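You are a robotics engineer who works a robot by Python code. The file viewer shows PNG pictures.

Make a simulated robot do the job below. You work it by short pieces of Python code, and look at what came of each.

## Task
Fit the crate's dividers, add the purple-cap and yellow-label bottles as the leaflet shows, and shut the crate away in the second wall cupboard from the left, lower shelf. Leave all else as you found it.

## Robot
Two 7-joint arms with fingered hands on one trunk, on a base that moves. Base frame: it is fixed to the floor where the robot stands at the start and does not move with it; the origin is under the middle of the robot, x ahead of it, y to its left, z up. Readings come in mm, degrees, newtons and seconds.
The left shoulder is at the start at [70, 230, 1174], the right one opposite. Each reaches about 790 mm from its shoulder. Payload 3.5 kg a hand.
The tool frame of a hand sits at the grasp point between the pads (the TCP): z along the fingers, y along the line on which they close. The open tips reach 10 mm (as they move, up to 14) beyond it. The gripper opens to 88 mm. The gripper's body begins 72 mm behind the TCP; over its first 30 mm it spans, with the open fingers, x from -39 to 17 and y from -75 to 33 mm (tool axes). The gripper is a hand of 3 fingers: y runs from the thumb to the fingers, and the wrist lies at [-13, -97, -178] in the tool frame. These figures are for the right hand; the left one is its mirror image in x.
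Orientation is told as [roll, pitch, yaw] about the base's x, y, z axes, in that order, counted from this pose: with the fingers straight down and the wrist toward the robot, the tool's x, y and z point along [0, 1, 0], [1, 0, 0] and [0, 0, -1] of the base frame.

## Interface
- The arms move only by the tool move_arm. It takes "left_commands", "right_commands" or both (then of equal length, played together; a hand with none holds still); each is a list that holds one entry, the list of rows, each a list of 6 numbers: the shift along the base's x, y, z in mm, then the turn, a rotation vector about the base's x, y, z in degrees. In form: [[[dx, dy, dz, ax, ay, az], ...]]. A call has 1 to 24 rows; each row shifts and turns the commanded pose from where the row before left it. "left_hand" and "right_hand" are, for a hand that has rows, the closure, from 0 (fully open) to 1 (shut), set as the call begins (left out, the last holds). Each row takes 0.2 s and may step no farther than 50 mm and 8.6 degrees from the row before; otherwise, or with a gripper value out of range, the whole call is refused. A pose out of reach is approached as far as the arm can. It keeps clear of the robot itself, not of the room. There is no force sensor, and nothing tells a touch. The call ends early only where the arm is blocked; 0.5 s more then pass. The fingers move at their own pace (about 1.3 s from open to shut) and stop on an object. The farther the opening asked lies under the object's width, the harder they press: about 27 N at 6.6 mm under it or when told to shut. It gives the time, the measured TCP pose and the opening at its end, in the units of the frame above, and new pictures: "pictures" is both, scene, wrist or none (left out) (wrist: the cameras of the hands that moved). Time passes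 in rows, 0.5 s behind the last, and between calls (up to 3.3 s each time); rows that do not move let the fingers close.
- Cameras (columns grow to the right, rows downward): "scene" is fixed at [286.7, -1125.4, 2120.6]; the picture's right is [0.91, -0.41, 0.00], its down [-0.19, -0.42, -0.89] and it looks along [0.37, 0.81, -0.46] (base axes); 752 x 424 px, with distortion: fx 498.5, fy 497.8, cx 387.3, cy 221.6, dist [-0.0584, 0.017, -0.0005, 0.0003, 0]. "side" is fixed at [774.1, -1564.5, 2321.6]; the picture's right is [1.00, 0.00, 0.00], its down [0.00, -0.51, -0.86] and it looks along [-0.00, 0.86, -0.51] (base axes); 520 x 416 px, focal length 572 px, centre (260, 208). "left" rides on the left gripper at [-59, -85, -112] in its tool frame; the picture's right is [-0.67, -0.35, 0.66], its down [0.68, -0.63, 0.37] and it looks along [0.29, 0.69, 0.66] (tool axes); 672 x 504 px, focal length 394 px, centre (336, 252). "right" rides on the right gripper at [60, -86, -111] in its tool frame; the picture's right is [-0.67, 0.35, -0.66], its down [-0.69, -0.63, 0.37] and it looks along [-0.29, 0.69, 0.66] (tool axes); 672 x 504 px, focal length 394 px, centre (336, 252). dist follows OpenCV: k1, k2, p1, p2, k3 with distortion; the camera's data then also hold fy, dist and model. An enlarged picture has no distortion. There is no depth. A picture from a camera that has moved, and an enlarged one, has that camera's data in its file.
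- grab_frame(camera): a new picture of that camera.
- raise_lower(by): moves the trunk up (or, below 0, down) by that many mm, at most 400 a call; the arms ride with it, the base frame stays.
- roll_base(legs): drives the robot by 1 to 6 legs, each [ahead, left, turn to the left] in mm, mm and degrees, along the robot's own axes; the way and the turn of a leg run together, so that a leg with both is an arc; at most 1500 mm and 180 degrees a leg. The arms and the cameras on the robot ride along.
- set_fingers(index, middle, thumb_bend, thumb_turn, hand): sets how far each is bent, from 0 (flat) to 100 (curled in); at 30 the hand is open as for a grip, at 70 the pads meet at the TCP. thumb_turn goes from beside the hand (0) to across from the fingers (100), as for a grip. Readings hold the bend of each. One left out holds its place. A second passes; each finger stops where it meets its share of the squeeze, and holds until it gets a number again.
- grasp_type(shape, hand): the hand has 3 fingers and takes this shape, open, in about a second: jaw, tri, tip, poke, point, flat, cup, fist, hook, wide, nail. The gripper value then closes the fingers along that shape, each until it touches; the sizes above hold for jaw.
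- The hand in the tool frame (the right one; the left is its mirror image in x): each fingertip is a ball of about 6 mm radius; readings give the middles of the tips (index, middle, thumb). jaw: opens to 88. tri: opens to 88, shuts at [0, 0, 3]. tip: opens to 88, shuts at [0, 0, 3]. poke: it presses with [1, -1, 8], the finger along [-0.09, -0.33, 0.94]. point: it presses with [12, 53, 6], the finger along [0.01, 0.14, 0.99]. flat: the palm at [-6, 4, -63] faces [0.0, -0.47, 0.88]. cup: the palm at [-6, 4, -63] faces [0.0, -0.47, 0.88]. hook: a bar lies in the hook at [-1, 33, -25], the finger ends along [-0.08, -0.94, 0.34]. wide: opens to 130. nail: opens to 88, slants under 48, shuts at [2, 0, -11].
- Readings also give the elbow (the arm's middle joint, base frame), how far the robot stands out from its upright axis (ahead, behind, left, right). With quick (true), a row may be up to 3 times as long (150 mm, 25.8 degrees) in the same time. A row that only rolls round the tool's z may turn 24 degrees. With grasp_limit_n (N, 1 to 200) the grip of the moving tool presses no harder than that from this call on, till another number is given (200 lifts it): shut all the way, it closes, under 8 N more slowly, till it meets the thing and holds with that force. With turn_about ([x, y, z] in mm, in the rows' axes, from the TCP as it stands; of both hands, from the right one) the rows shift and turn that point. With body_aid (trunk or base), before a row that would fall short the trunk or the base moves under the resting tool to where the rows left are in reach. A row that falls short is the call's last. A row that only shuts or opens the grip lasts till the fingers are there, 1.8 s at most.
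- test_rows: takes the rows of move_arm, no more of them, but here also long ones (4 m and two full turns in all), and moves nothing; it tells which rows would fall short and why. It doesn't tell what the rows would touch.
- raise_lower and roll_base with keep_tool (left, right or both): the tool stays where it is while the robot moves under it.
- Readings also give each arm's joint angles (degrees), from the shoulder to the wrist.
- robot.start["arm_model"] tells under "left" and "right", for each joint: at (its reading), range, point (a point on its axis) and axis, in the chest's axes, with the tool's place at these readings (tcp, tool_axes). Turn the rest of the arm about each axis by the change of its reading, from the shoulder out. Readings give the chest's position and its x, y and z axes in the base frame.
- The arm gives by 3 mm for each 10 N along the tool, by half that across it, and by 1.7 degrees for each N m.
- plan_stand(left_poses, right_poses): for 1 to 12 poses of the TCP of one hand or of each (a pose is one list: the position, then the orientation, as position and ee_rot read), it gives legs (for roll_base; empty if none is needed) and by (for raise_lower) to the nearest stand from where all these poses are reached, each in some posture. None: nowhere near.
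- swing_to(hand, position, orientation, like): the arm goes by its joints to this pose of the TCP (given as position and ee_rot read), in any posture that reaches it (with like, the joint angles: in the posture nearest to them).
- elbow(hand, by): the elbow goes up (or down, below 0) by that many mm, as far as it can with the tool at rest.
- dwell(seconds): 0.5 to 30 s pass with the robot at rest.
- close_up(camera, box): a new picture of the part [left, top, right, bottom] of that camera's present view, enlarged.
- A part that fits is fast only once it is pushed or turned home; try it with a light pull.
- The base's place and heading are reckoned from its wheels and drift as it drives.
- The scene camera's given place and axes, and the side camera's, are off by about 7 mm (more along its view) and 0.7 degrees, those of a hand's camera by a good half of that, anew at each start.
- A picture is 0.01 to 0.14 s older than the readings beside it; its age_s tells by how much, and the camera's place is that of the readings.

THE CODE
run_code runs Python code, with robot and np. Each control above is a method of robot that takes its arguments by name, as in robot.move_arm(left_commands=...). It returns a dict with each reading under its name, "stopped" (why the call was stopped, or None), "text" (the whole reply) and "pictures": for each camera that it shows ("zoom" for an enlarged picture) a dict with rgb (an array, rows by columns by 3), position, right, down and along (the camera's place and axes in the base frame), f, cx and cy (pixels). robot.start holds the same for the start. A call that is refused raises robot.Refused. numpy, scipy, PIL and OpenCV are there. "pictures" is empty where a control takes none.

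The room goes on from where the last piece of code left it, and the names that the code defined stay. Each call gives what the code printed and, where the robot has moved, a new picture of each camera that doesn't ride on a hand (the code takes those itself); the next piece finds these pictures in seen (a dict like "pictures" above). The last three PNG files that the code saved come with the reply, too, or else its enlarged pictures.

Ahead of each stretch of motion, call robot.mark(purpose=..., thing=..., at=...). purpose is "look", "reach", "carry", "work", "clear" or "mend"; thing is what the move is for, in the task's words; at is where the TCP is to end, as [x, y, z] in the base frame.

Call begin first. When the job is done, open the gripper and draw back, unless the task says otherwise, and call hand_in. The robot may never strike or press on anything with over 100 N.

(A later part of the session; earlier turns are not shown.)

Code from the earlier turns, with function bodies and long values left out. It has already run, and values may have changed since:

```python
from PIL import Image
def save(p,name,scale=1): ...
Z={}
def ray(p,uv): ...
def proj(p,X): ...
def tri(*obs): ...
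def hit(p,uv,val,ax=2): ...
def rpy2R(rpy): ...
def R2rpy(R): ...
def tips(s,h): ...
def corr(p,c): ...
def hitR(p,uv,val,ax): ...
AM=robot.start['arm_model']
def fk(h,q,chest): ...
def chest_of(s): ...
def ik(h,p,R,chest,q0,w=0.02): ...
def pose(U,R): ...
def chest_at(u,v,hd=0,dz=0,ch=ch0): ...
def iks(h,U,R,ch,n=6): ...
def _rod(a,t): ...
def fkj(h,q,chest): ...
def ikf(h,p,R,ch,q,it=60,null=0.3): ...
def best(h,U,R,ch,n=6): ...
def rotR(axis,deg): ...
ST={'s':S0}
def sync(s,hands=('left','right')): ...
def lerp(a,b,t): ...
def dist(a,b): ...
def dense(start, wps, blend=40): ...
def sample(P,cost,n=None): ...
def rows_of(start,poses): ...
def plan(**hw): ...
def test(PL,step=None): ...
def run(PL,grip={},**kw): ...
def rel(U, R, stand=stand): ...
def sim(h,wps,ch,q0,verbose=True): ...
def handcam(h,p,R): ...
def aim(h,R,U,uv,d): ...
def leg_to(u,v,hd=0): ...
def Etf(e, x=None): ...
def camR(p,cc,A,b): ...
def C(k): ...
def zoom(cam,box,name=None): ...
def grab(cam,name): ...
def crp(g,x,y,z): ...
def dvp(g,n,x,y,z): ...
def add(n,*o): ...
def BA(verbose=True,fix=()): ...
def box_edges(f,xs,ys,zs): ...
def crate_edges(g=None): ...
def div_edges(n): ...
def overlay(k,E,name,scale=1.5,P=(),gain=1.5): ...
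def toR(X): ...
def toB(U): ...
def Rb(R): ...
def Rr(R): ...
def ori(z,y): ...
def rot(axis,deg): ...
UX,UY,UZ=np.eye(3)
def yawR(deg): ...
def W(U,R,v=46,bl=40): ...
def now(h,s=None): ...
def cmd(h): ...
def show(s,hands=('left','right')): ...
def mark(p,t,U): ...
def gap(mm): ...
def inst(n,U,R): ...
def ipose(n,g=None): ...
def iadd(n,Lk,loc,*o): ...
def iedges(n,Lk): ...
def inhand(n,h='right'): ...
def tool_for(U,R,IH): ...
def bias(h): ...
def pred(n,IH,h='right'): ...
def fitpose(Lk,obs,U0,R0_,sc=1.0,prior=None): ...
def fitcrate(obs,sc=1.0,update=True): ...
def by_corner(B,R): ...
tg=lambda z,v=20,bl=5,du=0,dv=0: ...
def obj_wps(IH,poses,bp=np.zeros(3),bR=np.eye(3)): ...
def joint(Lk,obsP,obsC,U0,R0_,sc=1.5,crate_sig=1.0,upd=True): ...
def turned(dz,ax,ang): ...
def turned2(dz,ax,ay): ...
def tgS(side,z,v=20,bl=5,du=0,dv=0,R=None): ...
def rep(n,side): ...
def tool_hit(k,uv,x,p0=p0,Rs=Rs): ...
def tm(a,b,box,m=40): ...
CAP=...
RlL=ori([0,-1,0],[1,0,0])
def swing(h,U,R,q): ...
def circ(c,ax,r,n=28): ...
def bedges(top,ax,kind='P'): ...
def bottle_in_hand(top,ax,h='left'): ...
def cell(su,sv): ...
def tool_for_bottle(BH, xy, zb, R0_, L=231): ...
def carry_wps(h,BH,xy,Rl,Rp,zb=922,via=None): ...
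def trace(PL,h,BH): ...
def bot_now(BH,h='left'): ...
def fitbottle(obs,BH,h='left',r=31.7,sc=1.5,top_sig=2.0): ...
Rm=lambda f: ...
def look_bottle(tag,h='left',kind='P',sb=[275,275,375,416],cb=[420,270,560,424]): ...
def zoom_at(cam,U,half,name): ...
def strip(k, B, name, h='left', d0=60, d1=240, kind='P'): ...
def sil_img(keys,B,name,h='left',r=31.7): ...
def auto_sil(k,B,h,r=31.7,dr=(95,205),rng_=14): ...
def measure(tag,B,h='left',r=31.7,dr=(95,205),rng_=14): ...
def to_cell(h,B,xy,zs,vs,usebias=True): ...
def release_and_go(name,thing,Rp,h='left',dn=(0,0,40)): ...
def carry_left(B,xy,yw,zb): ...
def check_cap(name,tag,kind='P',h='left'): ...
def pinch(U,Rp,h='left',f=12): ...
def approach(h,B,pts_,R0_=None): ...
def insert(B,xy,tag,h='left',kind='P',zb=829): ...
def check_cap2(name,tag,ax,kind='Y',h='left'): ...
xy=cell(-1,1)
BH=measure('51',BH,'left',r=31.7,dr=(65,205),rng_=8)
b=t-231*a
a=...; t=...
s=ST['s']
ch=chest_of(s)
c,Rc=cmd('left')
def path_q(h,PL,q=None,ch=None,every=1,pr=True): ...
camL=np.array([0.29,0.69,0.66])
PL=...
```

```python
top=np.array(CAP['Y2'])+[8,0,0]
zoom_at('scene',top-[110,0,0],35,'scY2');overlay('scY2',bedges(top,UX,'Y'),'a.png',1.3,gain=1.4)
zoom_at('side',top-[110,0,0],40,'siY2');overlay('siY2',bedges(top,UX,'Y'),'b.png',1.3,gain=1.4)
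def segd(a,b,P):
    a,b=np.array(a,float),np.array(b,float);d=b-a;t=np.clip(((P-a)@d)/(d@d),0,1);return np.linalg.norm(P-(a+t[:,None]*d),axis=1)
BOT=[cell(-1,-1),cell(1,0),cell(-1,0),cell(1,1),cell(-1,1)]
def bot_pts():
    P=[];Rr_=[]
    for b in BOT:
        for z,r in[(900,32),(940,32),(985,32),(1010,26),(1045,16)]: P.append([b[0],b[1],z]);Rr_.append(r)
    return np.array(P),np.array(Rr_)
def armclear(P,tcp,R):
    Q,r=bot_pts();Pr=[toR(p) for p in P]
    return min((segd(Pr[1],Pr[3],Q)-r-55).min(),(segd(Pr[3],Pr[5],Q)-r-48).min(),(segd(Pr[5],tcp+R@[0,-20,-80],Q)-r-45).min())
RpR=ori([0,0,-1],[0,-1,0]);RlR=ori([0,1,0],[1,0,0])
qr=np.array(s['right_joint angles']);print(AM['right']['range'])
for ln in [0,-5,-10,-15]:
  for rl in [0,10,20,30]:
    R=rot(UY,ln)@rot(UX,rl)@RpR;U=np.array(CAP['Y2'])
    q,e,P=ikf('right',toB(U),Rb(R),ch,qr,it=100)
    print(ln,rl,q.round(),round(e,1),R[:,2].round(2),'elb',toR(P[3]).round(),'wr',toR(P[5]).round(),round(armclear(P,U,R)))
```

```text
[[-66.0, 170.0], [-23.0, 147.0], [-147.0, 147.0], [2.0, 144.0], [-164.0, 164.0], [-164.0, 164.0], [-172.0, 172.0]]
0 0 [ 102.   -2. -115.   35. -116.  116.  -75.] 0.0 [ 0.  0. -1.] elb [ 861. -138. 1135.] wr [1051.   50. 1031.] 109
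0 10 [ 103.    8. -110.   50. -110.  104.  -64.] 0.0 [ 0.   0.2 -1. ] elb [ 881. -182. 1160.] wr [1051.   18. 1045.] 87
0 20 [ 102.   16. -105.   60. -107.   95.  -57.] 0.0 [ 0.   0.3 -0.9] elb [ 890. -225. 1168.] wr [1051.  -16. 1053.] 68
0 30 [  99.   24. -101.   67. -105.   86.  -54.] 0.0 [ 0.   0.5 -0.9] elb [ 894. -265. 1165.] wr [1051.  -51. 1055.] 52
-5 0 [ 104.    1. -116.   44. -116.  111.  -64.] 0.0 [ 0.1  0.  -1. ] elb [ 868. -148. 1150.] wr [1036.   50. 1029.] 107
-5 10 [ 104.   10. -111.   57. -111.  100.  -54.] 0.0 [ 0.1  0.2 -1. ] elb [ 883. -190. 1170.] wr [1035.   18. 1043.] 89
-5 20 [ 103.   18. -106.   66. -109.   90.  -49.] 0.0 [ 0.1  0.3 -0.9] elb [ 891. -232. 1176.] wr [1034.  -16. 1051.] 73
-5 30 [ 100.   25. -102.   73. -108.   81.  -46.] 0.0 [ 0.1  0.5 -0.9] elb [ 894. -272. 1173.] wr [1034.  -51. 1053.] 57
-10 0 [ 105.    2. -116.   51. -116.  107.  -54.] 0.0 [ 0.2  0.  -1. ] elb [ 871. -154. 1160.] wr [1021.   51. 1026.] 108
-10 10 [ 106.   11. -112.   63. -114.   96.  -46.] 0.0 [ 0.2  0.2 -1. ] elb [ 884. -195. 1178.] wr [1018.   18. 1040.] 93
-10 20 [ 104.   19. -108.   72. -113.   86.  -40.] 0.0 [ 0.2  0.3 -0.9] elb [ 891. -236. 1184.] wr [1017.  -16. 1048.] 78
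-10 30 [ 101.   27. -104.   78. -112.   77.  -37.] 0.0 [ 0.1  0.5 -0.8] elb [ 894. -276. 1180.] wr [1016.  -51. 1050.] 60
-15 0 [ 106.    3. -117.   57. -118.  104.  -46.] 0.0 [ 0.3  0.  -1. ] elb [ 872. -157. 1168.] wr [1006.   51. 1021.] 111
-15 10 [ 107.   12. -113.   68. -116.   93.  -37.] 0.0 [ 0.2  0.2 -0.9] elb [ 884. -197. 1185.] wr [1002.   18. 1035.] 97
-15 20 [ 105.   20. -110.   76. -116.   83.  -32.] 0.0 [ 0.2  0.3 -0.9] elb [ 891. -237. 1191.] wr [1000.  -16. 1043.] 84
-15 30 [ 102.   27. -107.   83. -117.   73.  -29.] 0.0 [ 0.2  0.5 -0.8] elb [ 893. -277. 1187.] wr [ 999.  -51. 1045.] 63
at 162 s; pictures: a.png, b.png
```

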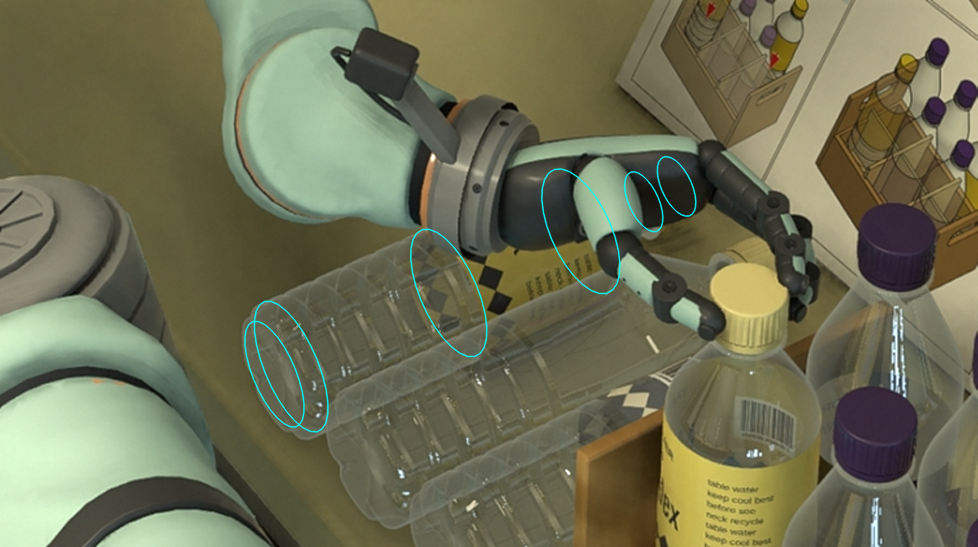

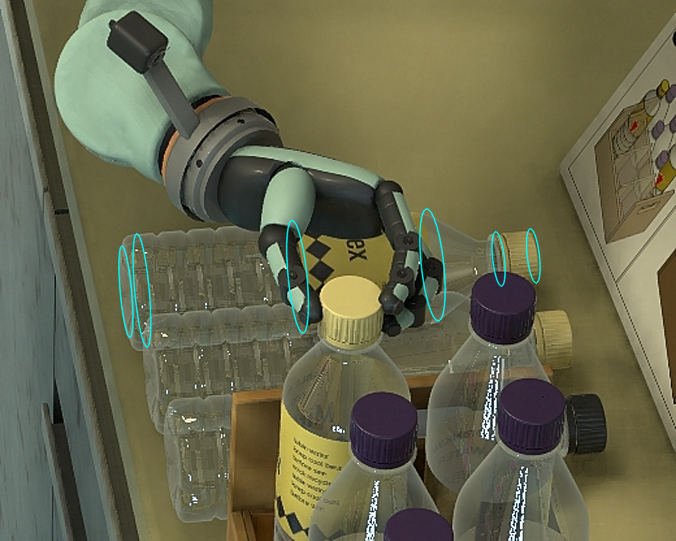

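```python
c,Rc=cmd('left');cr,Rr0=cmd('right')
RpY2=rot(UY,-5)@rot(UX,10)@RpR;U=np.array(CAP['Y2'])
Ulook=[985,190,1350];Rlook=rot(UX,-58)@RlL
mark('clear','yellow-label bottle',c-Rc[:,2]*45)
s=robot.move_arm(left_commands=[[[0]*6]],left_hand=gap(47));ST['s']=s;show(s,['left'])
Rm=lambda f:lerp((cr,Rr0),(cr,RpY2),f)[1]
PL=plan(left=[W(c-Rc[:,2]*45+[0,0,8],Rc,26,15),W(Ulook,Rlook,46)],
        right=[W([835,-715,1075],Rm(.1),46,40),W([935,-470,1165],Rm(.45),48,60),W([1040,-130,1135],Rm(.9),48,50),W(U-RpY2[:,2]*110,RpY2,40,30)])
ok=test(PL);o=path_q('right',PL,every=2);o2=path_q('left',PL,every=4)
print([round(armclear(P,toR(a),Rr(b))) for (q,e,P),(a,b) in zip(o,PL['right'])])
```

```text
left at [ 907.4 -287.8 1050.1] z [-0.1   -0.995 -0.03 ] y [ 0.994 -0.101  0.031] gap 46.2 err [ 1.1  0.  -2.2] [ 0.2 -0.   0.1] 
   q [92.1, 17.4, -91.1, 106.2, -7.1, -61.0, -146.1] elbow [ 891.5  171.1 1125. ] tips [[-5.0, 30.0, 3.8], [8.8, 29.3, 2.8], [-0.4, -30.3, 3.0]] bend [48.0, 49.0, 49.0, 100.0]
22 rows: every row is in reach
left fingertips at the last pose, as now bent (base frame): [[979.0, 322.0, 1355.0], [980.0, 311.0, 1347.0], [920.0, 311.0, 1351.0]]
right fingertips at the last pose, as now bent (base frame): [[1059.0, 56.0, 954.0], [1045.0, 53.0, 953.0], [1048.0, 92.0, 960.0]]
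[ 814. -761.  978.] z [ 0.  0. -1.] elb [ 534. -558. 1241.] wr [ 785. -669. 1156.] [  97.  126. -113.   94. -132.   69. -120.] 0
[ 832. -722. 1057.] z [ 0.  0. -1.] elb [ 528. -550. 1263.] wr [ 803. -631. 1236.] [  85.  127.  -89.  100. -131.   85. -126.] 0
[ 863. -648. 1100.] z [ 0.  0. -1.] elb [ 547. -548. 1277.] wr [ 834. -560. 1280.] [  76.  124.  -68.  107. -134.  102. -125.] 0
[ 896. -565. 1130.] z [ 0.   0.1 -1. ] elb [ 593. -554. 1270.] wr [ 867. -481. 1312.] [  67.  115.  -46.  111. -143.  126. -126.] 0
[ 929. -482. 1157.] z [ 0.   0.1 -1. ] elb [ 664. -547. 1267.] wr [ 901. -401. 1341.] [ 102.  100.  -71.  112. -163.  155. -135.] 3
[ 959. -394. 1158.] z [ 0.   0.1 -1. ] elb [ 717. -506. 1312.] wr [ 930. -316. 1344.] [ 127.   87.  -97.  110. -146.  146. -111.] 0
[ 986. -304. 1150.] z [ 0.1  0.1 -1. ] elb [ 767. -445. 1343.] wr [ 958. -230. 1337.] [ 132.   71. -103.  105. -130.  136.  -92.] 0
[1014. -215. 1143.] z [ 0.1  0.1 -1. ] elb [ 809. -370. 1356.] wr [ 985. -144. 1331.] [ 132.   54. -105.   94. -120.  130.  -82.] 0
[1039. -133. 1120.] z [ 0.1  0.2 -1. ] elb [ 838. -293. 1345.] wr [1010.  -65. 1309.] [ 131.   38. -105.   80. -113.  125.  -76.] 0
[1047.  -99. 1050.] z [ 0.1  0.2 -1. ] elb [ 861. -263. 1307.] wr [1018.  -33. 1240.] [ 124.   31. -106.   78. -111.  117.  -66.] 0
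[1053.  -72.  977.] z [ 0.1  0.2 -1. ] elb [ 877. -235. 1262.] wr [1024.   -7. 1167.] [ 117.   23. -107.   73. -111.  110.  -59.] 0
[1054.  -66.  961.] z [ 0.1  0.2 -1. ] elb [ 879. -227. 1251.] wr [1025.   -1. 1151.] [ 116.   21. -107.   71. -110.  108.  -57.] 0
[ 907. -281. 1054.] z [-0.1 -1.  -0. ] elb [ 892.  167. 1147.] wr [ 829.  -94. 1043.] [  96.   18.  -95.  107.   -7.  -63. -140.] 0
[ 918. -201. 1089.] z [-0.1 -1.   0.1] elb [ 891.  232. 1194.] wr [ 839.  -17. 1060.] [ 101.   33. -101.  120.  -14.  -68. -124.] 0
[ 934. -106. 1153.] z [-0.1 -0.9  0.3] elb [ 862.  328. 1201.] wr [ 851.   66. 1084.] [  97.   52.  -98.  130.  -28.  -66. -111.] 0
[ 951.  -11. 1216.] z [-0.1 -0.9  0.5] elb [ 806.  407. 1201.] wr [ 863.  140. 1112.] [ 90.  69. -89. 134. -41. -62. -95.] 0
[ 967.   84. 1279.] z [-0.  -0.7  0.7] elb [ 744.  455. 1209.] wr [ 875.  206. 1146.] [ 83.  84. -78. 134. -49. -60. -73.] 0
[ 983.  179. 1343.] z [-0.  -0.6  0.8] elb [ 693.  476. 1225.] wr [ 887.  267. 1187.] [ 78.  94. -68. 129. -49. -62. -52.] 0
[ 985.  190. 1350.] z [-0.  -0.5  0.8] elb [ 688.  477. 1227.] wr [ 888.  273. 1192.] [ 78.  95. -67. 128. -48. -62. -50.] 0
[220, 221, 224, 208, 180, 156, 141, 135, 136, 140, 136, 132, 126, 127, 139, 159, 172, 168, 163, 165, 150, 142]
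at 163 s; pictures: scene, side
```

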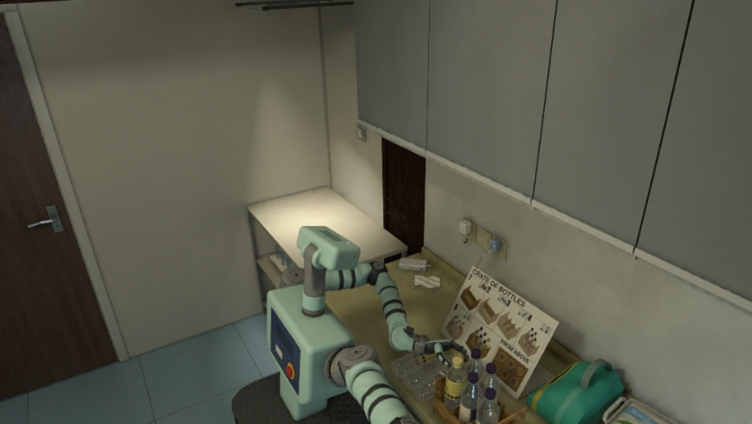

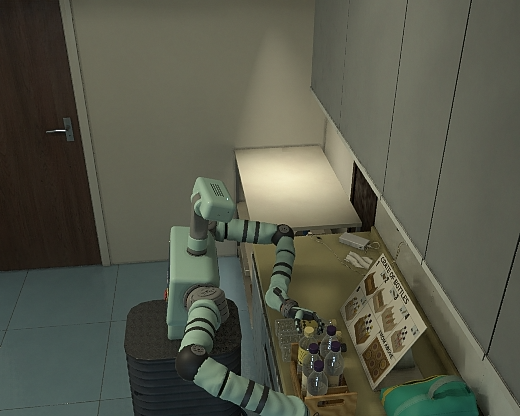

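```python
PL=plan(left=[W(c-Rc[:,2]*45+[0,0,8],Rc,26,15),W(Ulook,Rlook,46)],
        right=[W([850,-715,1070],rot(UY,-14)@Rm(.1),46,40),W([965,-480,1135],rot(UY,-28)@Rm(.45),48,60),W([1050,-150,1115],rot(UY,-10)@Rm(.9),48,50),W(U-RpY2[:,2]*110,RpY2,44,30),W(U-RpY2[:,2]*45,RpY2,28)])
ok=test(PL);o=path_q('right',PL,every=2)
cl=[round(armclear(P,toR(a),Rr(b))) for (q,e,P),(a,b) in zip(o,PL['right'])];print(cl)
if ok and max(e for q,e,P in o)<3 and min(cl)>60:
    mark('reach','yellow-label bottle',U)
    s=run(PL,{'right':gap(47)})
    check_cap2('Y2','53',UX,'Y','right')
    grab('left','L53');Image.fromarray(Z['L53']['rgb']).resize((1344,1008),Image.BICUBIC).save('d.png')
```

```text
23 rows: every row is in reach
left fingertips at the last pose, as now bent (base frame): [[980.0, 322.0, 1355.0], [981.0, 311.0, 1347.0], [921.0, 311.0, 1352.0]]
right fingertips at the last pose, as now bent (base frame): [[1063.0, 68.0, 890.0], [1049.0, 65.0, 889.0], [1052.0, 104.0, 896.0]]
[ 816. -761.  977.] z [ 0.  0. -1.] elb [ 529. -558. 1240.] wr [ 780. -669. 1154.] [  98.  126. -114.   95. -131.   66. -117.] 0
[ 845. -721. 1053.] z [ 0.2  0.  -1. ] elb [ 507. -546. 1258.] wr [ 780. -630. 1222.] [  89.  131.  -94.  103. -129.   71. -114.] 0
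[ 884. -646. 1089.] z [ 0.3  0.  -0.9] elb [ 514. -543. 1272.] wr [ 800. -559. 1252.] [  83.  130.  -80.  115. -131.   78. -101.] 0
[ 924. -564. 1112.] z [ 0.4  0.1 -0.9] elb [ 547. -549. 1275.] wr [ 826. -480. 1269.] [  79.  124.  -66.  123. -135.   90.  -89.] 0
[ 962. -479. 1130.] z [ 0.5  0.1 -0.9] elb [ 616. -557. 1259.] wr [ 855. -399. 1283.] [  77.  110.  -53.  126. -146.  110.  -85.] 0
[ 988. -389. 1129.] z [ 0.4  0.1 -0.9] elb [ 711. -534. 1254.] wr [ 890. -312. 1289.] [  96.   91.  -66.  124. -158.  134.  -87.] 0
[1012. -298. 1124.] z [ 0.4  0.1 -0.9] elb [ 778. -470. 1298.] wr [ 927. -224. 1293.] [ 116.   74.  -88.  116. -146.  132.  -74.] 0
[1035. -207. 1118.] z [ 0.3  0.1 -0.9] elb [ 823. -384. 1328.] wr [ 965. -137. 1295.] [ 125.   56.  -97.  102. -131.  125.  -66.] 0
[1051. -131. 1079.] z [ 0.2  0.2 -1. ] elb [ 852. -306. 1318.] wr [ 997.  -64. 1263.] [ 125.   40. -101.   87. -120.  119.  -62.] 0
[1053.  -89. 1004.] z [ 0.1  0.2 -1. ] elb [ 874. -259. 1277.] wr [1015.  -24. 1192.] [ 119.   29. -104.   79. -115.  112.  -58.] 0
[1057.  -61.  936.] z [ 0.1  0.2 -1. ] elb [ 883. -222. 1231.] wr [1027.    3. 1126.] [ 113.   19. -107.   69. -112.  107.  -56.] 0
[1060.  -54.  897.] z [ 0.1  0.2 -1. ] elb [ 885. -208. 1204.] wr [1031.   10. 1087.] [ 109.   15. -109.   64. -112.  104.  -55.] 0
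[221, 223, 223, 203, 171, 142, 119, 105, 99, 101, 99, 98, 94, 100, 119, 140, 147, 149, 157, 141, 126, 113, 108]
left at [ 985.   191.5 1350.2] z [ 0.003 -0.525  0.851] y [ 1.     0.003 -0.002] gap 46.3 err [0.  1.5 0.2] [-0.3  0.1  0.2] 
   q [60.5, 92.3, -44.1, 128.8, -47.5, -54.0, -57.8] elbow [ 690.8  482.3 1191.9] tips [[-5.0, 30.0, 3.8], [8.8, 29.3, 2.8], [-0.4, -30.3, 3.0]] bend [48.0, 49.0, 49.0, 100.0]
right at [1059.1  -53.8  895. ] z [ 0.088  0.167 -0.982] y [ 0.015 -0.986 -0.167] gap 44.3 err [-0.8  0.5 -1.8] [-0.4 -0.1 -0. ] 
   q [99.5, 19.0, -90.5, 67.8, -138.2, 121.4, -62.1] elbow [ 892.  -236.2 1159.9] tips [[5.9, 29.8, 4.1], [-8.5, 28.9, 2.8], [0.5, -29.6, 3.0]] bend [49.0, 49.0, 50.0, 100.0]
at 169 s; pictures: scene, side, b.png, c.png, d.png
```

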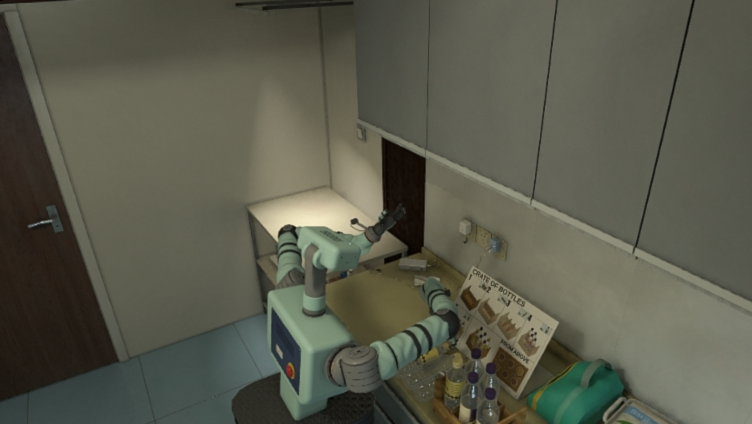

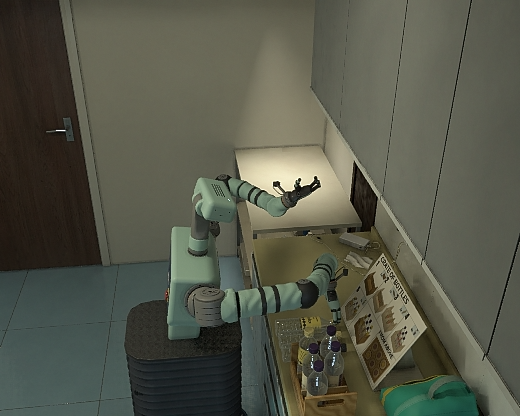

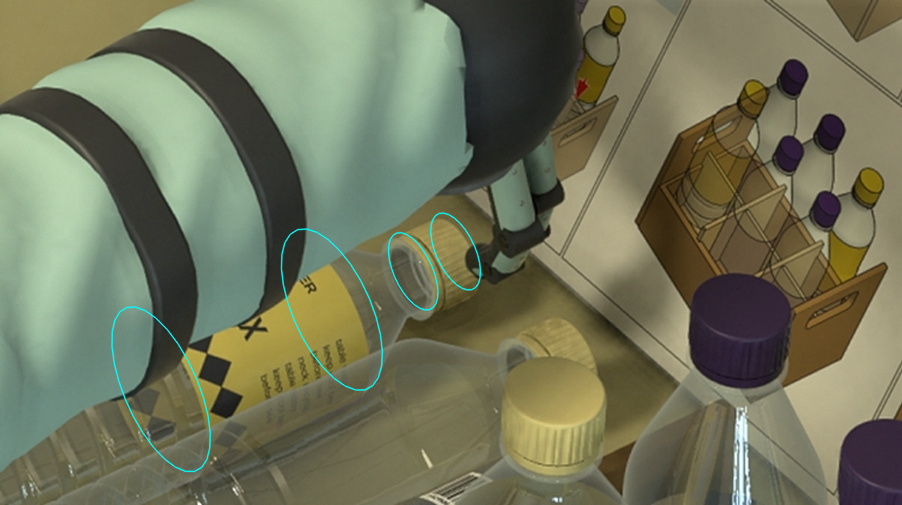

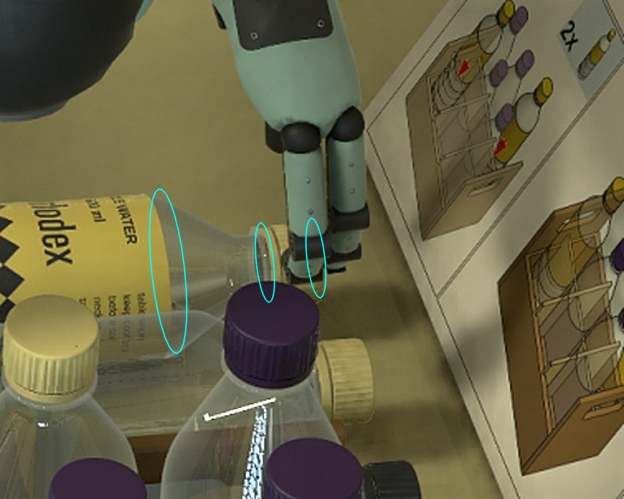

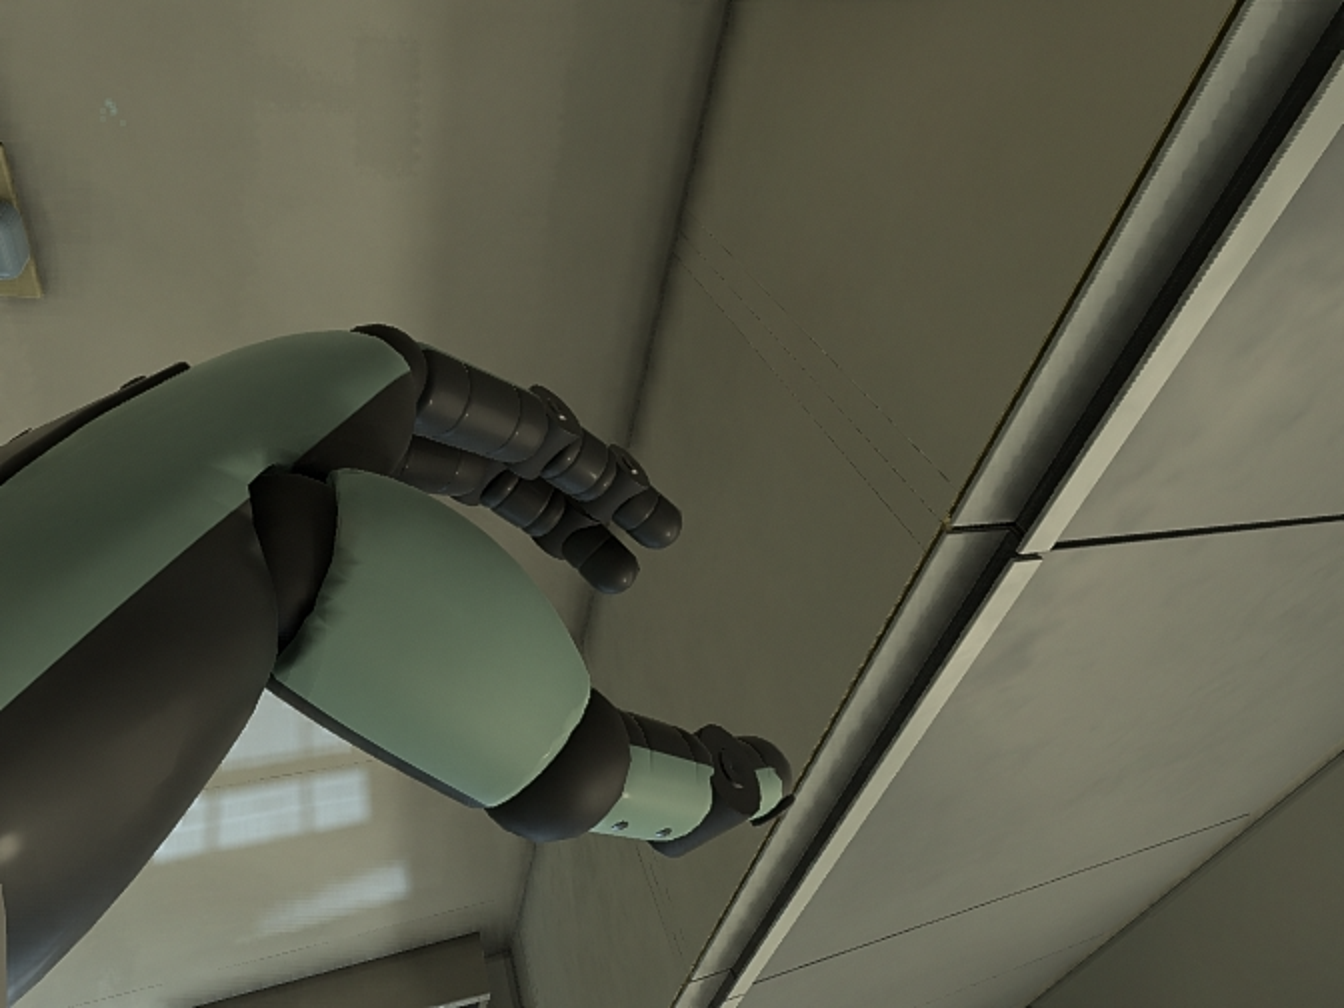

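```python
z1=zoom('left',[430,210,590,330],'L54a');Image.fromarray(np.clip(z1['rgb']*1.5,0,255).astype(np.uint8)).resize((1344,1008),Image.BICUBIC).save('a.png')
z2=zoom('left',[280,384,440,504],'L54b');Image.fromarray(np.clip(z2['rgb']*1.7,0,255).astype(np.uint8)).resize((1344,1008),Image.BICUBIC).save('b.png')
top=np.array(CAP['Y2'])+[8,0,0]
overlay('h53',bedges(top,UX,'Y'),'c.png',1.3,gain=1.6)
```

```text
at 169 s; pictures: a.png, b.png, c.png
```

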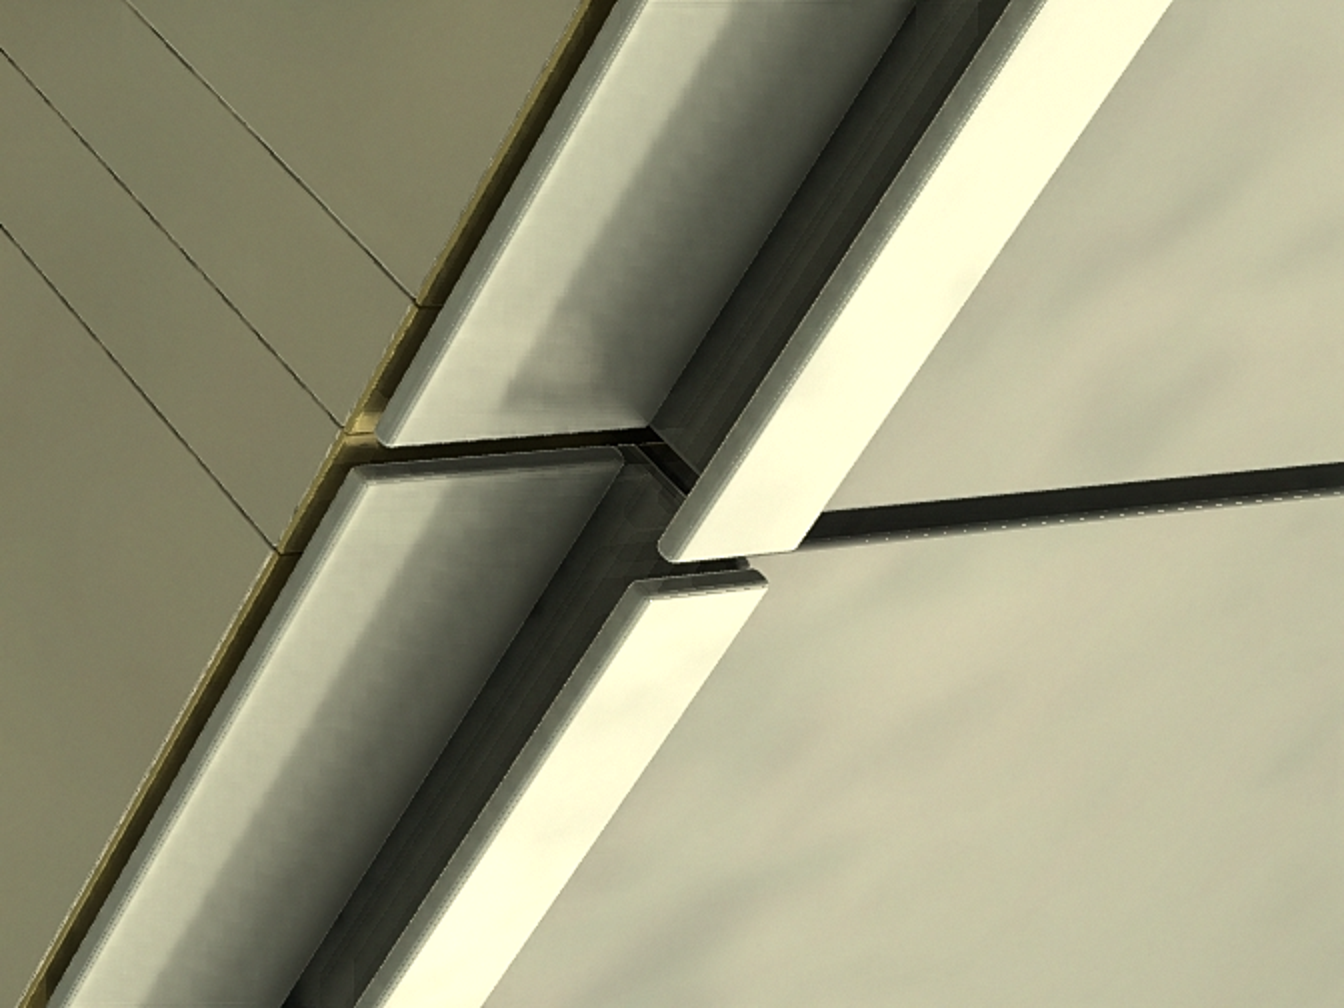

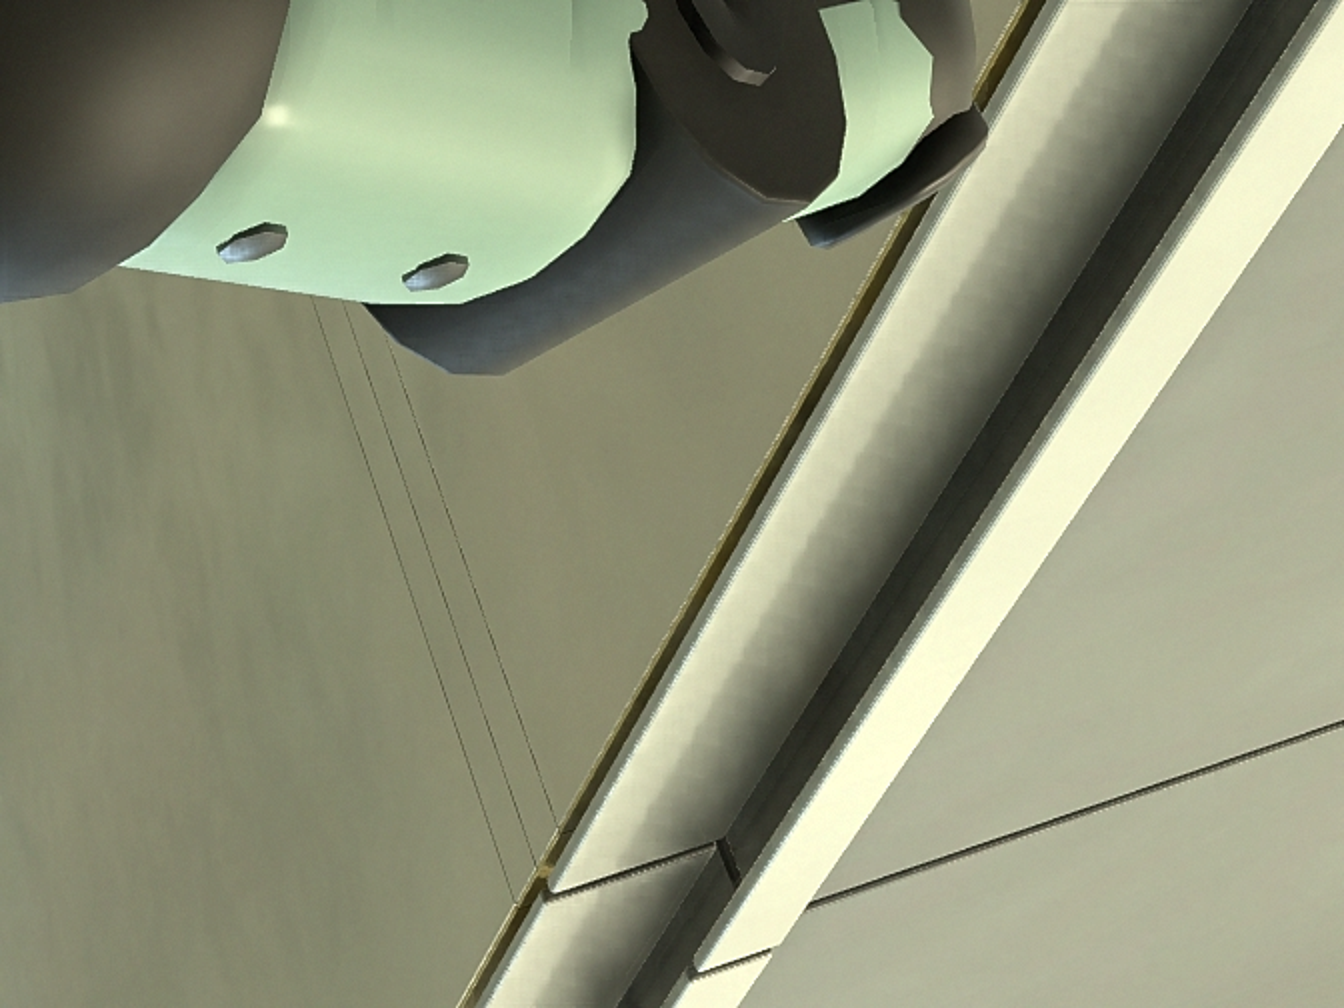

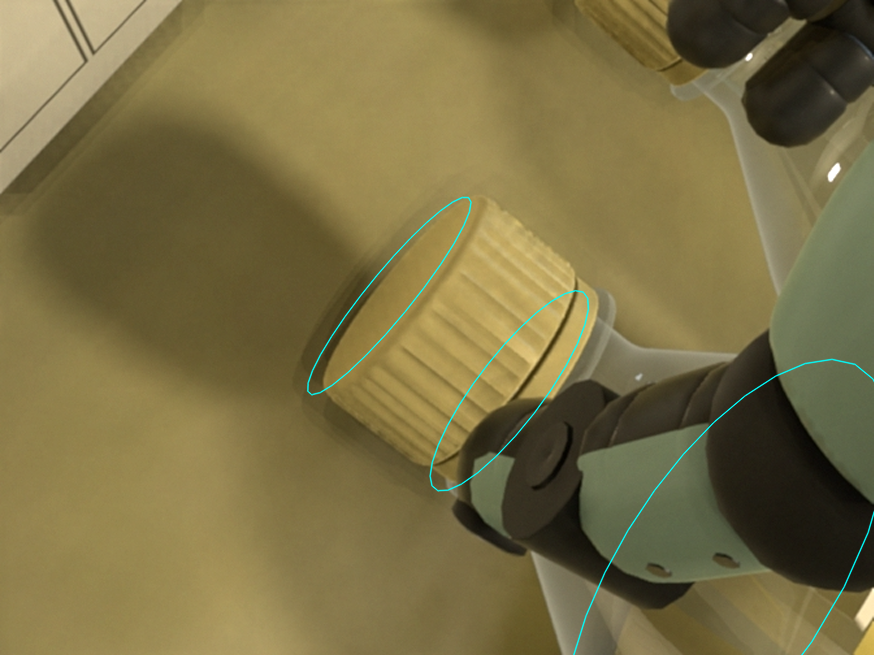

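```python
CAP['Y2']=[1062.7,-46.4,852.6]
s=pinch([1062.6,-46.6,853.2],RpY2,'right',12)
top=np.array(CAP['Y2'])+8*UX
BH=bottle_in_hand(top,UX,'right');print(BH)
zoom_at('right',np.array(CAP['Y2']),90,'h55');overlay('h55',bedges(top,UX,'Y'),'a.png',1.3,gain=1.6)
zoom_at('side',top-[60,0,0],35,'si55');overlay('si55',bedges(top,UX,'Y'),'b.png',1.2,gain=1.4)
```

```text
right at [1061.8  -46.7  851.8] z [ 0.087  0.166 -0.982] y [ 0.014 -0.986 -0.165] gap 44.3 err [-0.8 -0.1 -1.4] [-0.5 -0.  -0.1] 
   q [95.3, 14.3, -91.6, 61.5, -139.0, 117.0, -60.8] elbow [ 890.8 -217.9 1130.2] tips [[5.9, 29.8, 4.1], [-8.5, 28.9, 2.8], [0.5, -29.6, 3.0]] bend [49.0, 49.0, 50.0, 100.0]
right at [1061.7  -46.7  852. ] z [ 0.088  0.167 -0.982] y [ 0.014 -0.986 -0.167] gap 26.3 err [-0.9 -0.1 -1.2] [-0.4 -0.1 -0.1] 
   q [95.3, 14.4, -91.6, 61.6, -139.1, 117.0, -60.7] elbow [ 893.3 -219.  1130.7] tips [[5.1, 19.4, 2.6], [-9.2, 19.2, 3.4], [0.5, -17.5, 2.3]] bend [58.0, 58.0, 59.0, 100.0]
(array([ 9. , -0.3,  0.3]), array([1. , 0. , 0.1]))
at 171 s; pictures: scene, side, a.png, b.png
```

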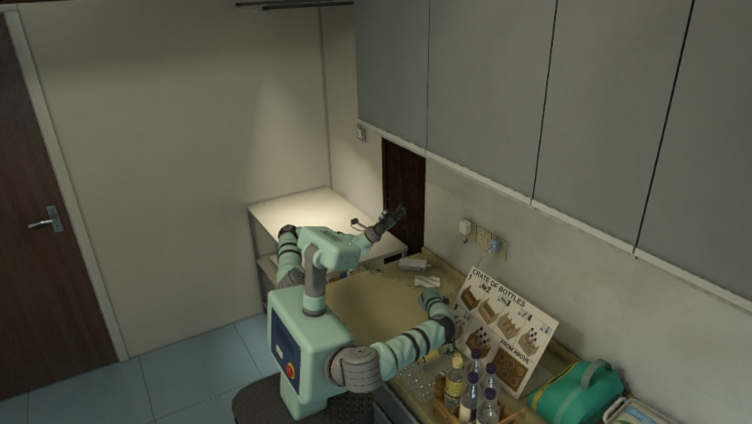

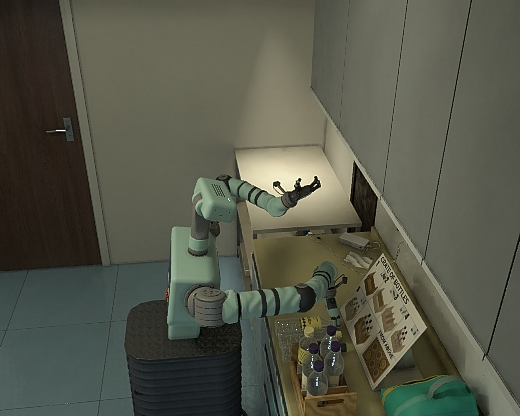

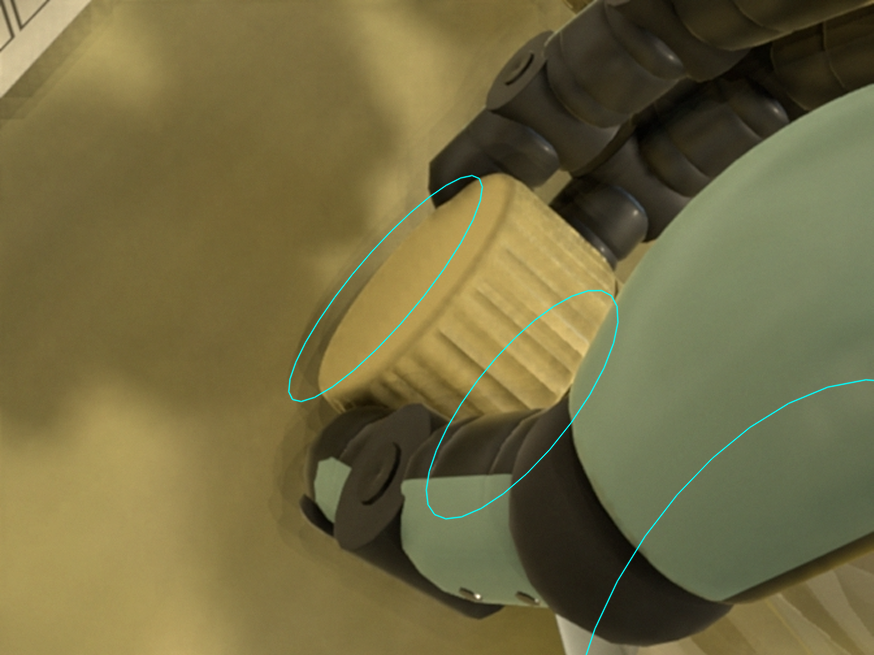

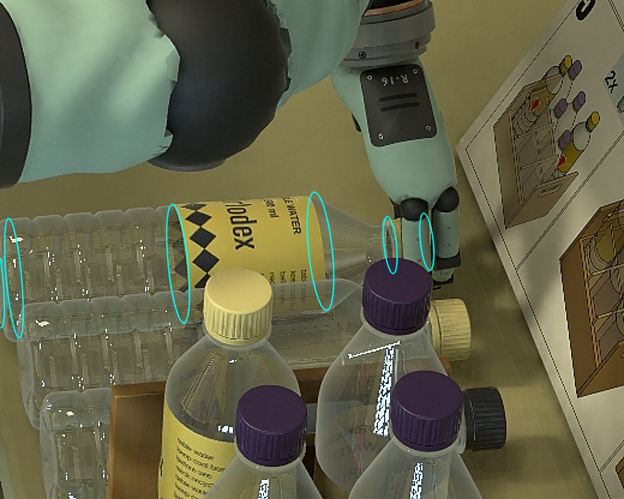

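```python
s=ST['s'];ch=chest_of(s);qr=np.array(s['right_joint angles'])
BH=(np.array([7.5,-0.3,0.3]),BH[1]);BHd=(BH[0],np.array([0.999,0,-0.035]))
xy=cell(1,-1);print(xy)
cr,Rr0=cmd('right')
UA=cr+[-15,-5,330];RA=rot(UY,-20)@Rr0
qA=qr
for f in np.linspace(0,1,8): qA,e,P=ikf('right',toB(cr+(UA-cr)*f),Rb(lerp((cr,Rr0),(cr,RA),f)[1]),ch,qA,it=15)
print('A',qA.round(),e)
for yw in [0,-10,10]:
  for zb in [829,1000,1085]:
    UB,RB=tool_for_bottle(BHd,xy,zb,rot(UZ,yw)@RlR)
    qB,e,P=ikf('right',toB(UB),Rb(RB),ch,[60,80,-74,106,-108,-68,-36],it=60);print(yw,zb,qB.round(),round(e),toR(P[3]).round(),toR(P[5]).round())
def showq(h,Q,B):
    for q in Q:
        a,b,P,A,J=fkj(h,q,ch);tp,tR=toR(a),Rr(b);t=tp+tR@B[0];ax=tR@B[1];bt=t-232*ax
        Qp,r=bot_pts();cl=(segd(t,bt+ax*20,Qp)-r-32).min()
        print(q.round(),'top',t.round(),'bot',bt.round(),'elb',toR(P[3]).round(),'cl',round(cl),round(armclear(P,tp,tR)))
UB,RB=tool_for_bottle(BHd,xy+[5,-15],1085,RlR);qB,e,P=ikf('right',toB(UB),Rb(RB),ch,[60,80,-74,106,-108,-68,-36],it=60)
showq('right',[qA+(qB-qA)*f for f in np.linspace(0,1,13)],BHd)
```

```text
[ 977.9 -436.5]
A [ 143.   30. -107.   78. -110.  116.  -58.] 5.786861958829295e-13
0 829 [  53.  102.  -80.   88. -124.  -75.  -18.] 0 [ 645. -564. 1201.] [ 881. -615. 1046.]
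0 1000 [  50.  114.  -55.   90. -134.  -71.    8.] 0 [ 604. -553. 1257.] [ 881. -615. 1217.]
0 1085 [  50.  114.  -40.   83. -143.  -72.   26.] 0 [ 604. -551. 1264.] [ 881. -615. 1302.]
-10 829 [  44.  107.  -74.   97. -116.  -64.  -32.] 0 [ 623. -564. 1217.] [ 852. -596. 1046.]
-10 1000 [  37.  124.  -48.   99. -120.  -61.   -7.] 0 [ 582. -535. 1295.] [ 852. -596. 1217.]
-10 1085 [  30.  130.  -35.   92. -120.  -64.    7.] 0 [ 577. -515. 1326.] [ 852. -596. 1302.]
10 829 [  61.   96.  -86.   77. -126.  -89.   -7.] 0 [ 673. -559. 1187.] [ 914. -629. 1046.]
10 1000 [  71.  106.  -71.   80. -137.  -85.   18.] 0 [ 636. -557. 1236.] [ 914. -629. 1217.]
10 1085 [  85.  106.  -71.   74. -144.  -87.   35.] 0 [ 642. -553. 1248.] [ 914. -629. 1302.]
[ 143.   30. -107.   78. -110.  116.  -58.] top [1055.  -51. 1186.] bot [ 848.  -50. 1081.] elb [ 807. -232. 1382.] cl 197 244
[ 136.   37. -102.   78. -113.  100.  -51.] top [1113.  -59. 1193.] bot [ 923.  -51. 1061.] elb [ 826. -273. 1362.] cl 189 227
[ 129.   44.  -98.   78. -116.   84.  -44.] top [1166.  -77. 1207.] bot [ 996.  -50. 1051.] elb [ 838. -315. 1339.] cl 187 210
[ 123.   50.  -93.   79. -119.   68.  -36.] top [1209. -109. 1228.] bot [1066.  -55. 1054.] elb [ 842. -356. 1315.] cl 199 196
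[ 116.   57.  -88.   79. -122.   52.  -29.] top [1239. -154. 1253.] bot [1126.  -73. 1068.] elb [ 837. -396. 1290.] cl 214 179
[ 109.   64.  -83.   79. -125.   36.  -22.] top [1254. -211. 1280.] bot [1173. -105. 1090.] elb [ 824. -433. 1267.] cl 225 165
[ 102.   71.  -79.   79. -128.   20.  -14.] top [1250. -272. 1305.] bot [1201. -150. 1114.] elb [ 804. -467. 1248.] cl 226 152
[  95.   77.  -74.   79. -131.    5.   -7.] top [1228. -330. 1326.] bot [1207. -202. 1134.] elb [ 778. -496. 1233.] cl 216 144
[  89.   84.  -69.   79. -134.  -11.    0.] top [1192. -379. 1342.] bot [1192. -255. 1146.] elb [ 747. -520. 1224.] cl 196 146
[  82.   91.  -64.   79. -137.  -27.    7.] top [1144. -415. 1350.] bot [1158. -305. 1146.] elb [ 713. -539. 1222.] cl 167 160
[  75.   98.  -59.   79. -140.  -43.   15.] top [1091. -436. 1348.] bot [1110. -351. 1133.] elb [ 678. -550. 1226.] cl 120 184
[  68.  105.  -55.   79. -143.  -59.   22.] top [1037. -446. 1337.] bot [1051. -398. 1110.] elb [ 644. -555. 1237.] cl 70 215
[  62.  111.  -50.   79. -146.  -75.   29.] top [ 983. -451. 1316.] bot [ 983. -452. 1084.] elb [ 614. -554. 1254.] cl 52 228
at 171 s; pictures: none, as the robot has not moved
```

```python
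from scipy.interpolate import CubicSpline
UA=cr+[-8,-3,150];RA=rot(UY,-8)@Rr0
qA=qr.copy();QL=[]
for f in np.linspace(0,1,6)[1:]:
    qA,e,P=ikf('right',toB(cr+(UA-cr)*f),Rb(lerp((cr,Rr0),(cr,RA),max(0,(f-.4)/.6))[1]),ch,qA,it=15,null=0.05);QL.append(qA)
print(qA.round())
UB,RB=tool_for_bottle(BHd,xy+[8,-14],1068,rot(UZ,-6)@RlR);qB,e,P=ikf('right',toB(UB),Rb(RB),ch,[70,100,-74,90,-130,-68,0],it=60,null=.05);print(qB.round())
UC,RC=tool_for_bottle(BHd,xy+[3,-8],992,rot(UZ,-6)@RlR);qC,e,P=ikf('right',toB(UC),Rb(RC),ch,qB,it=60,null=.05);print(qC.round())
qM1=np.array([112,42,-92,96,-128,88,-42]);qM2=np.array([100,72,-78,112,-130,22,-22]);qM3=np.array([86,96,-70,104,-132,-36,-2])
K=np.array([QL[2],qA,qM1,qM2,qM3,qB,qC]);tt=np.r_[0,np.cumsum(np.linalg.norm(np.diff(K,axis=0),axis=1)**0.6)]
sp=CubicSpline(tt,K,bc_type='natural');Q=sp(np.linspace(0,tt[-1],26));showq('right',Q,BHd)
```

```text
[ 116.   25.  -97.   78. -126.  118.  -55.]
[  71.  116.  -63.   87. -145.  -65.   21.]
[  62.  117.  -68.   94. -133.  -64.    2.]
[ 108.   21.  -95.   71. -129.  118.  -58.] top [1065.  -48.  944.] bot [837. -47. 905.] elb [ 891. -230. 1206.] cl 178 101
[ 112.   23.  -96.   74. -127.  119.  -57.] top [1063.  -48.  979.] bot [836. -45. 929.] elb [ 886. -232. 1234.] cl 179 125
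[ 116.   25.  -97.   78. -126.  118.  -55.] top [1062.  -49. 1005.] bot [838. -48. 945.] elb [ 881. -238. 1256.] cl 176 143
[ 117.   28.  -96.   82. -126.  114.  -52.] top [1066.  -52. 1018.] bot [846. -58. 947.] elb [ 879. -253. 1266.] cl 169 150
[ 116.   32.  -95.   87. -126.  107.  -49.] top [1075.  -55. 1022.] bot [859. -70. 939.] elb [ 878. -274. 1269.] cl 158 149
[ 115.   37.  -94.   91. -127.   99.  -46.] top [1084.  -55. 1024.] bot [875. -79. 926.] elb [ 877. -300. 1265.] cl 148 146
[ 112.   42.  -92.   96. -128.   89.  -42.] top [1093.  -52. 1030.] bot [894. -82. 915.] elb [ 874. -328. 1260.] cl 146 136
[ 110.   47.  -90.  100. -129.   78.  -39.] top [1100.  -48. 1046.] bot [913. -77. 912.] elb [ 868. -356. 1255.] cl 152 129
[ 108.   52.  -87.  103. -130.   67.  -35.] top [1104.  -46. 1072.] bot [932. -69. 919.] elb [ 859. -383. 1251.] cl 160 124
[ 106.   57.  -85.  107. -130.   56.  -32.] top [1105.  -46. 1105.] bot [950. -59. 934.] elb [ 847. -409. 1248.] cl 167 123
[ 104.   62.  -82.  109. -130.   45.  -28.] top [1103.  -52. 1142.] bot [965. -52. 955.] elb [ 832. -433. 1246.] cl 173 124
[ 102.   67.  -80.  111. -130.   33.  -25.] top [1096.  -62. 1179.] bot [978. -48. 980.] elb [ 817. -455. 1244.] cl 176 126
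[ 100.   72.  -78.  112. -130.   22.  -22.] top [1087.  -78. 1213.] bot [ 987.  -49. 1005.] elb [ 800. -474. 1241.] cl 177 129
[  98.   76.  -76.  112. -129.   11.  -19.] top [1076.  -97. 1242.] bot [ 994.  -57. 1028.] elb [ 782. -491. 1239.] cl 174 130
[  96.   81.  -75.  112. -129.   -0.  -17.] top [1065. -123. 1265.] bot [1001.  -70. 1048.] elb [ 764. -505. 1237.] cl 166 129
[  93.   85.  -74.  111. -129.  -11.  -14.] top [1055. -154. 1284.] bot [1009.  -91. 1066.] elb [ 745. -518. 1235.] cl 151 130
[  90.   89.  -72.  109. -129.  -22.  -10.] top [1047. -191. 1299.] bot [1019. -122. 1080.] elb [ 725. -530. 1234.] cl 127 131
[  87.   94.  -71.  106. -131.  -32.   -5.] top [1039. -235. 1311.] bot [1028. -164. 1090.] elb [ 702. -540. 1234.] cl 96 133
[  84.   99.  -69.  102. -134.  -41.    2.] top [1031. -286. 1318.] bot [1034. -220. 1095.] elb [ 677. -548. 1237.] cl 61 144
[  81.  104.  -67.   97. -138.  -49.    9.] top [1021. -338. 1321.] bot [1032. -287. 1095.] elb [ 650. -553. 1243.] cl 39 167
[  77.  109.  -65.   92. -142.  -56.   15.] top [1008. -387. 1319.] bot [1020. -355. 1089.] elb [ 625. -555. 1249.] cl 28 197
[  74.  113.  -64.   89. -145.  -61.   20.] top [ 996. -426. 1311.] bot [1002. -413. 1080.] elb [ 605. -554. 1257.] cl 31 212
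[  70.  116.  -63.   87. -145.  -65.   20.] top [ 986. -451. 1299.] bot [ 986. -451. 1067.] elb [ 592. -552. 1262.] cl 45 210
[  67.  117.  -64.   88. -143.  -66.   17.] top [ 981. -458. 1278.] bot [ 979. -464. 1046.] elb [ 587. -551. 1265.] cl 34 195
[  65.  117.  -66.   90. -139.  -65.   10.] top [ 981. -453. 1252.] bot [ 979. -458. 1020.] elb [ 587. -551. 1264.] cl 26 170
[  62.  117.  -68.   94. -133.  -64.    2.] top [ 981. -444. 1223.] bot [ 981. -444.  991.] elb [ 590. -552. 1261.] cl 17 139
at 171 s; pictures: none, as the robot has not moved
```

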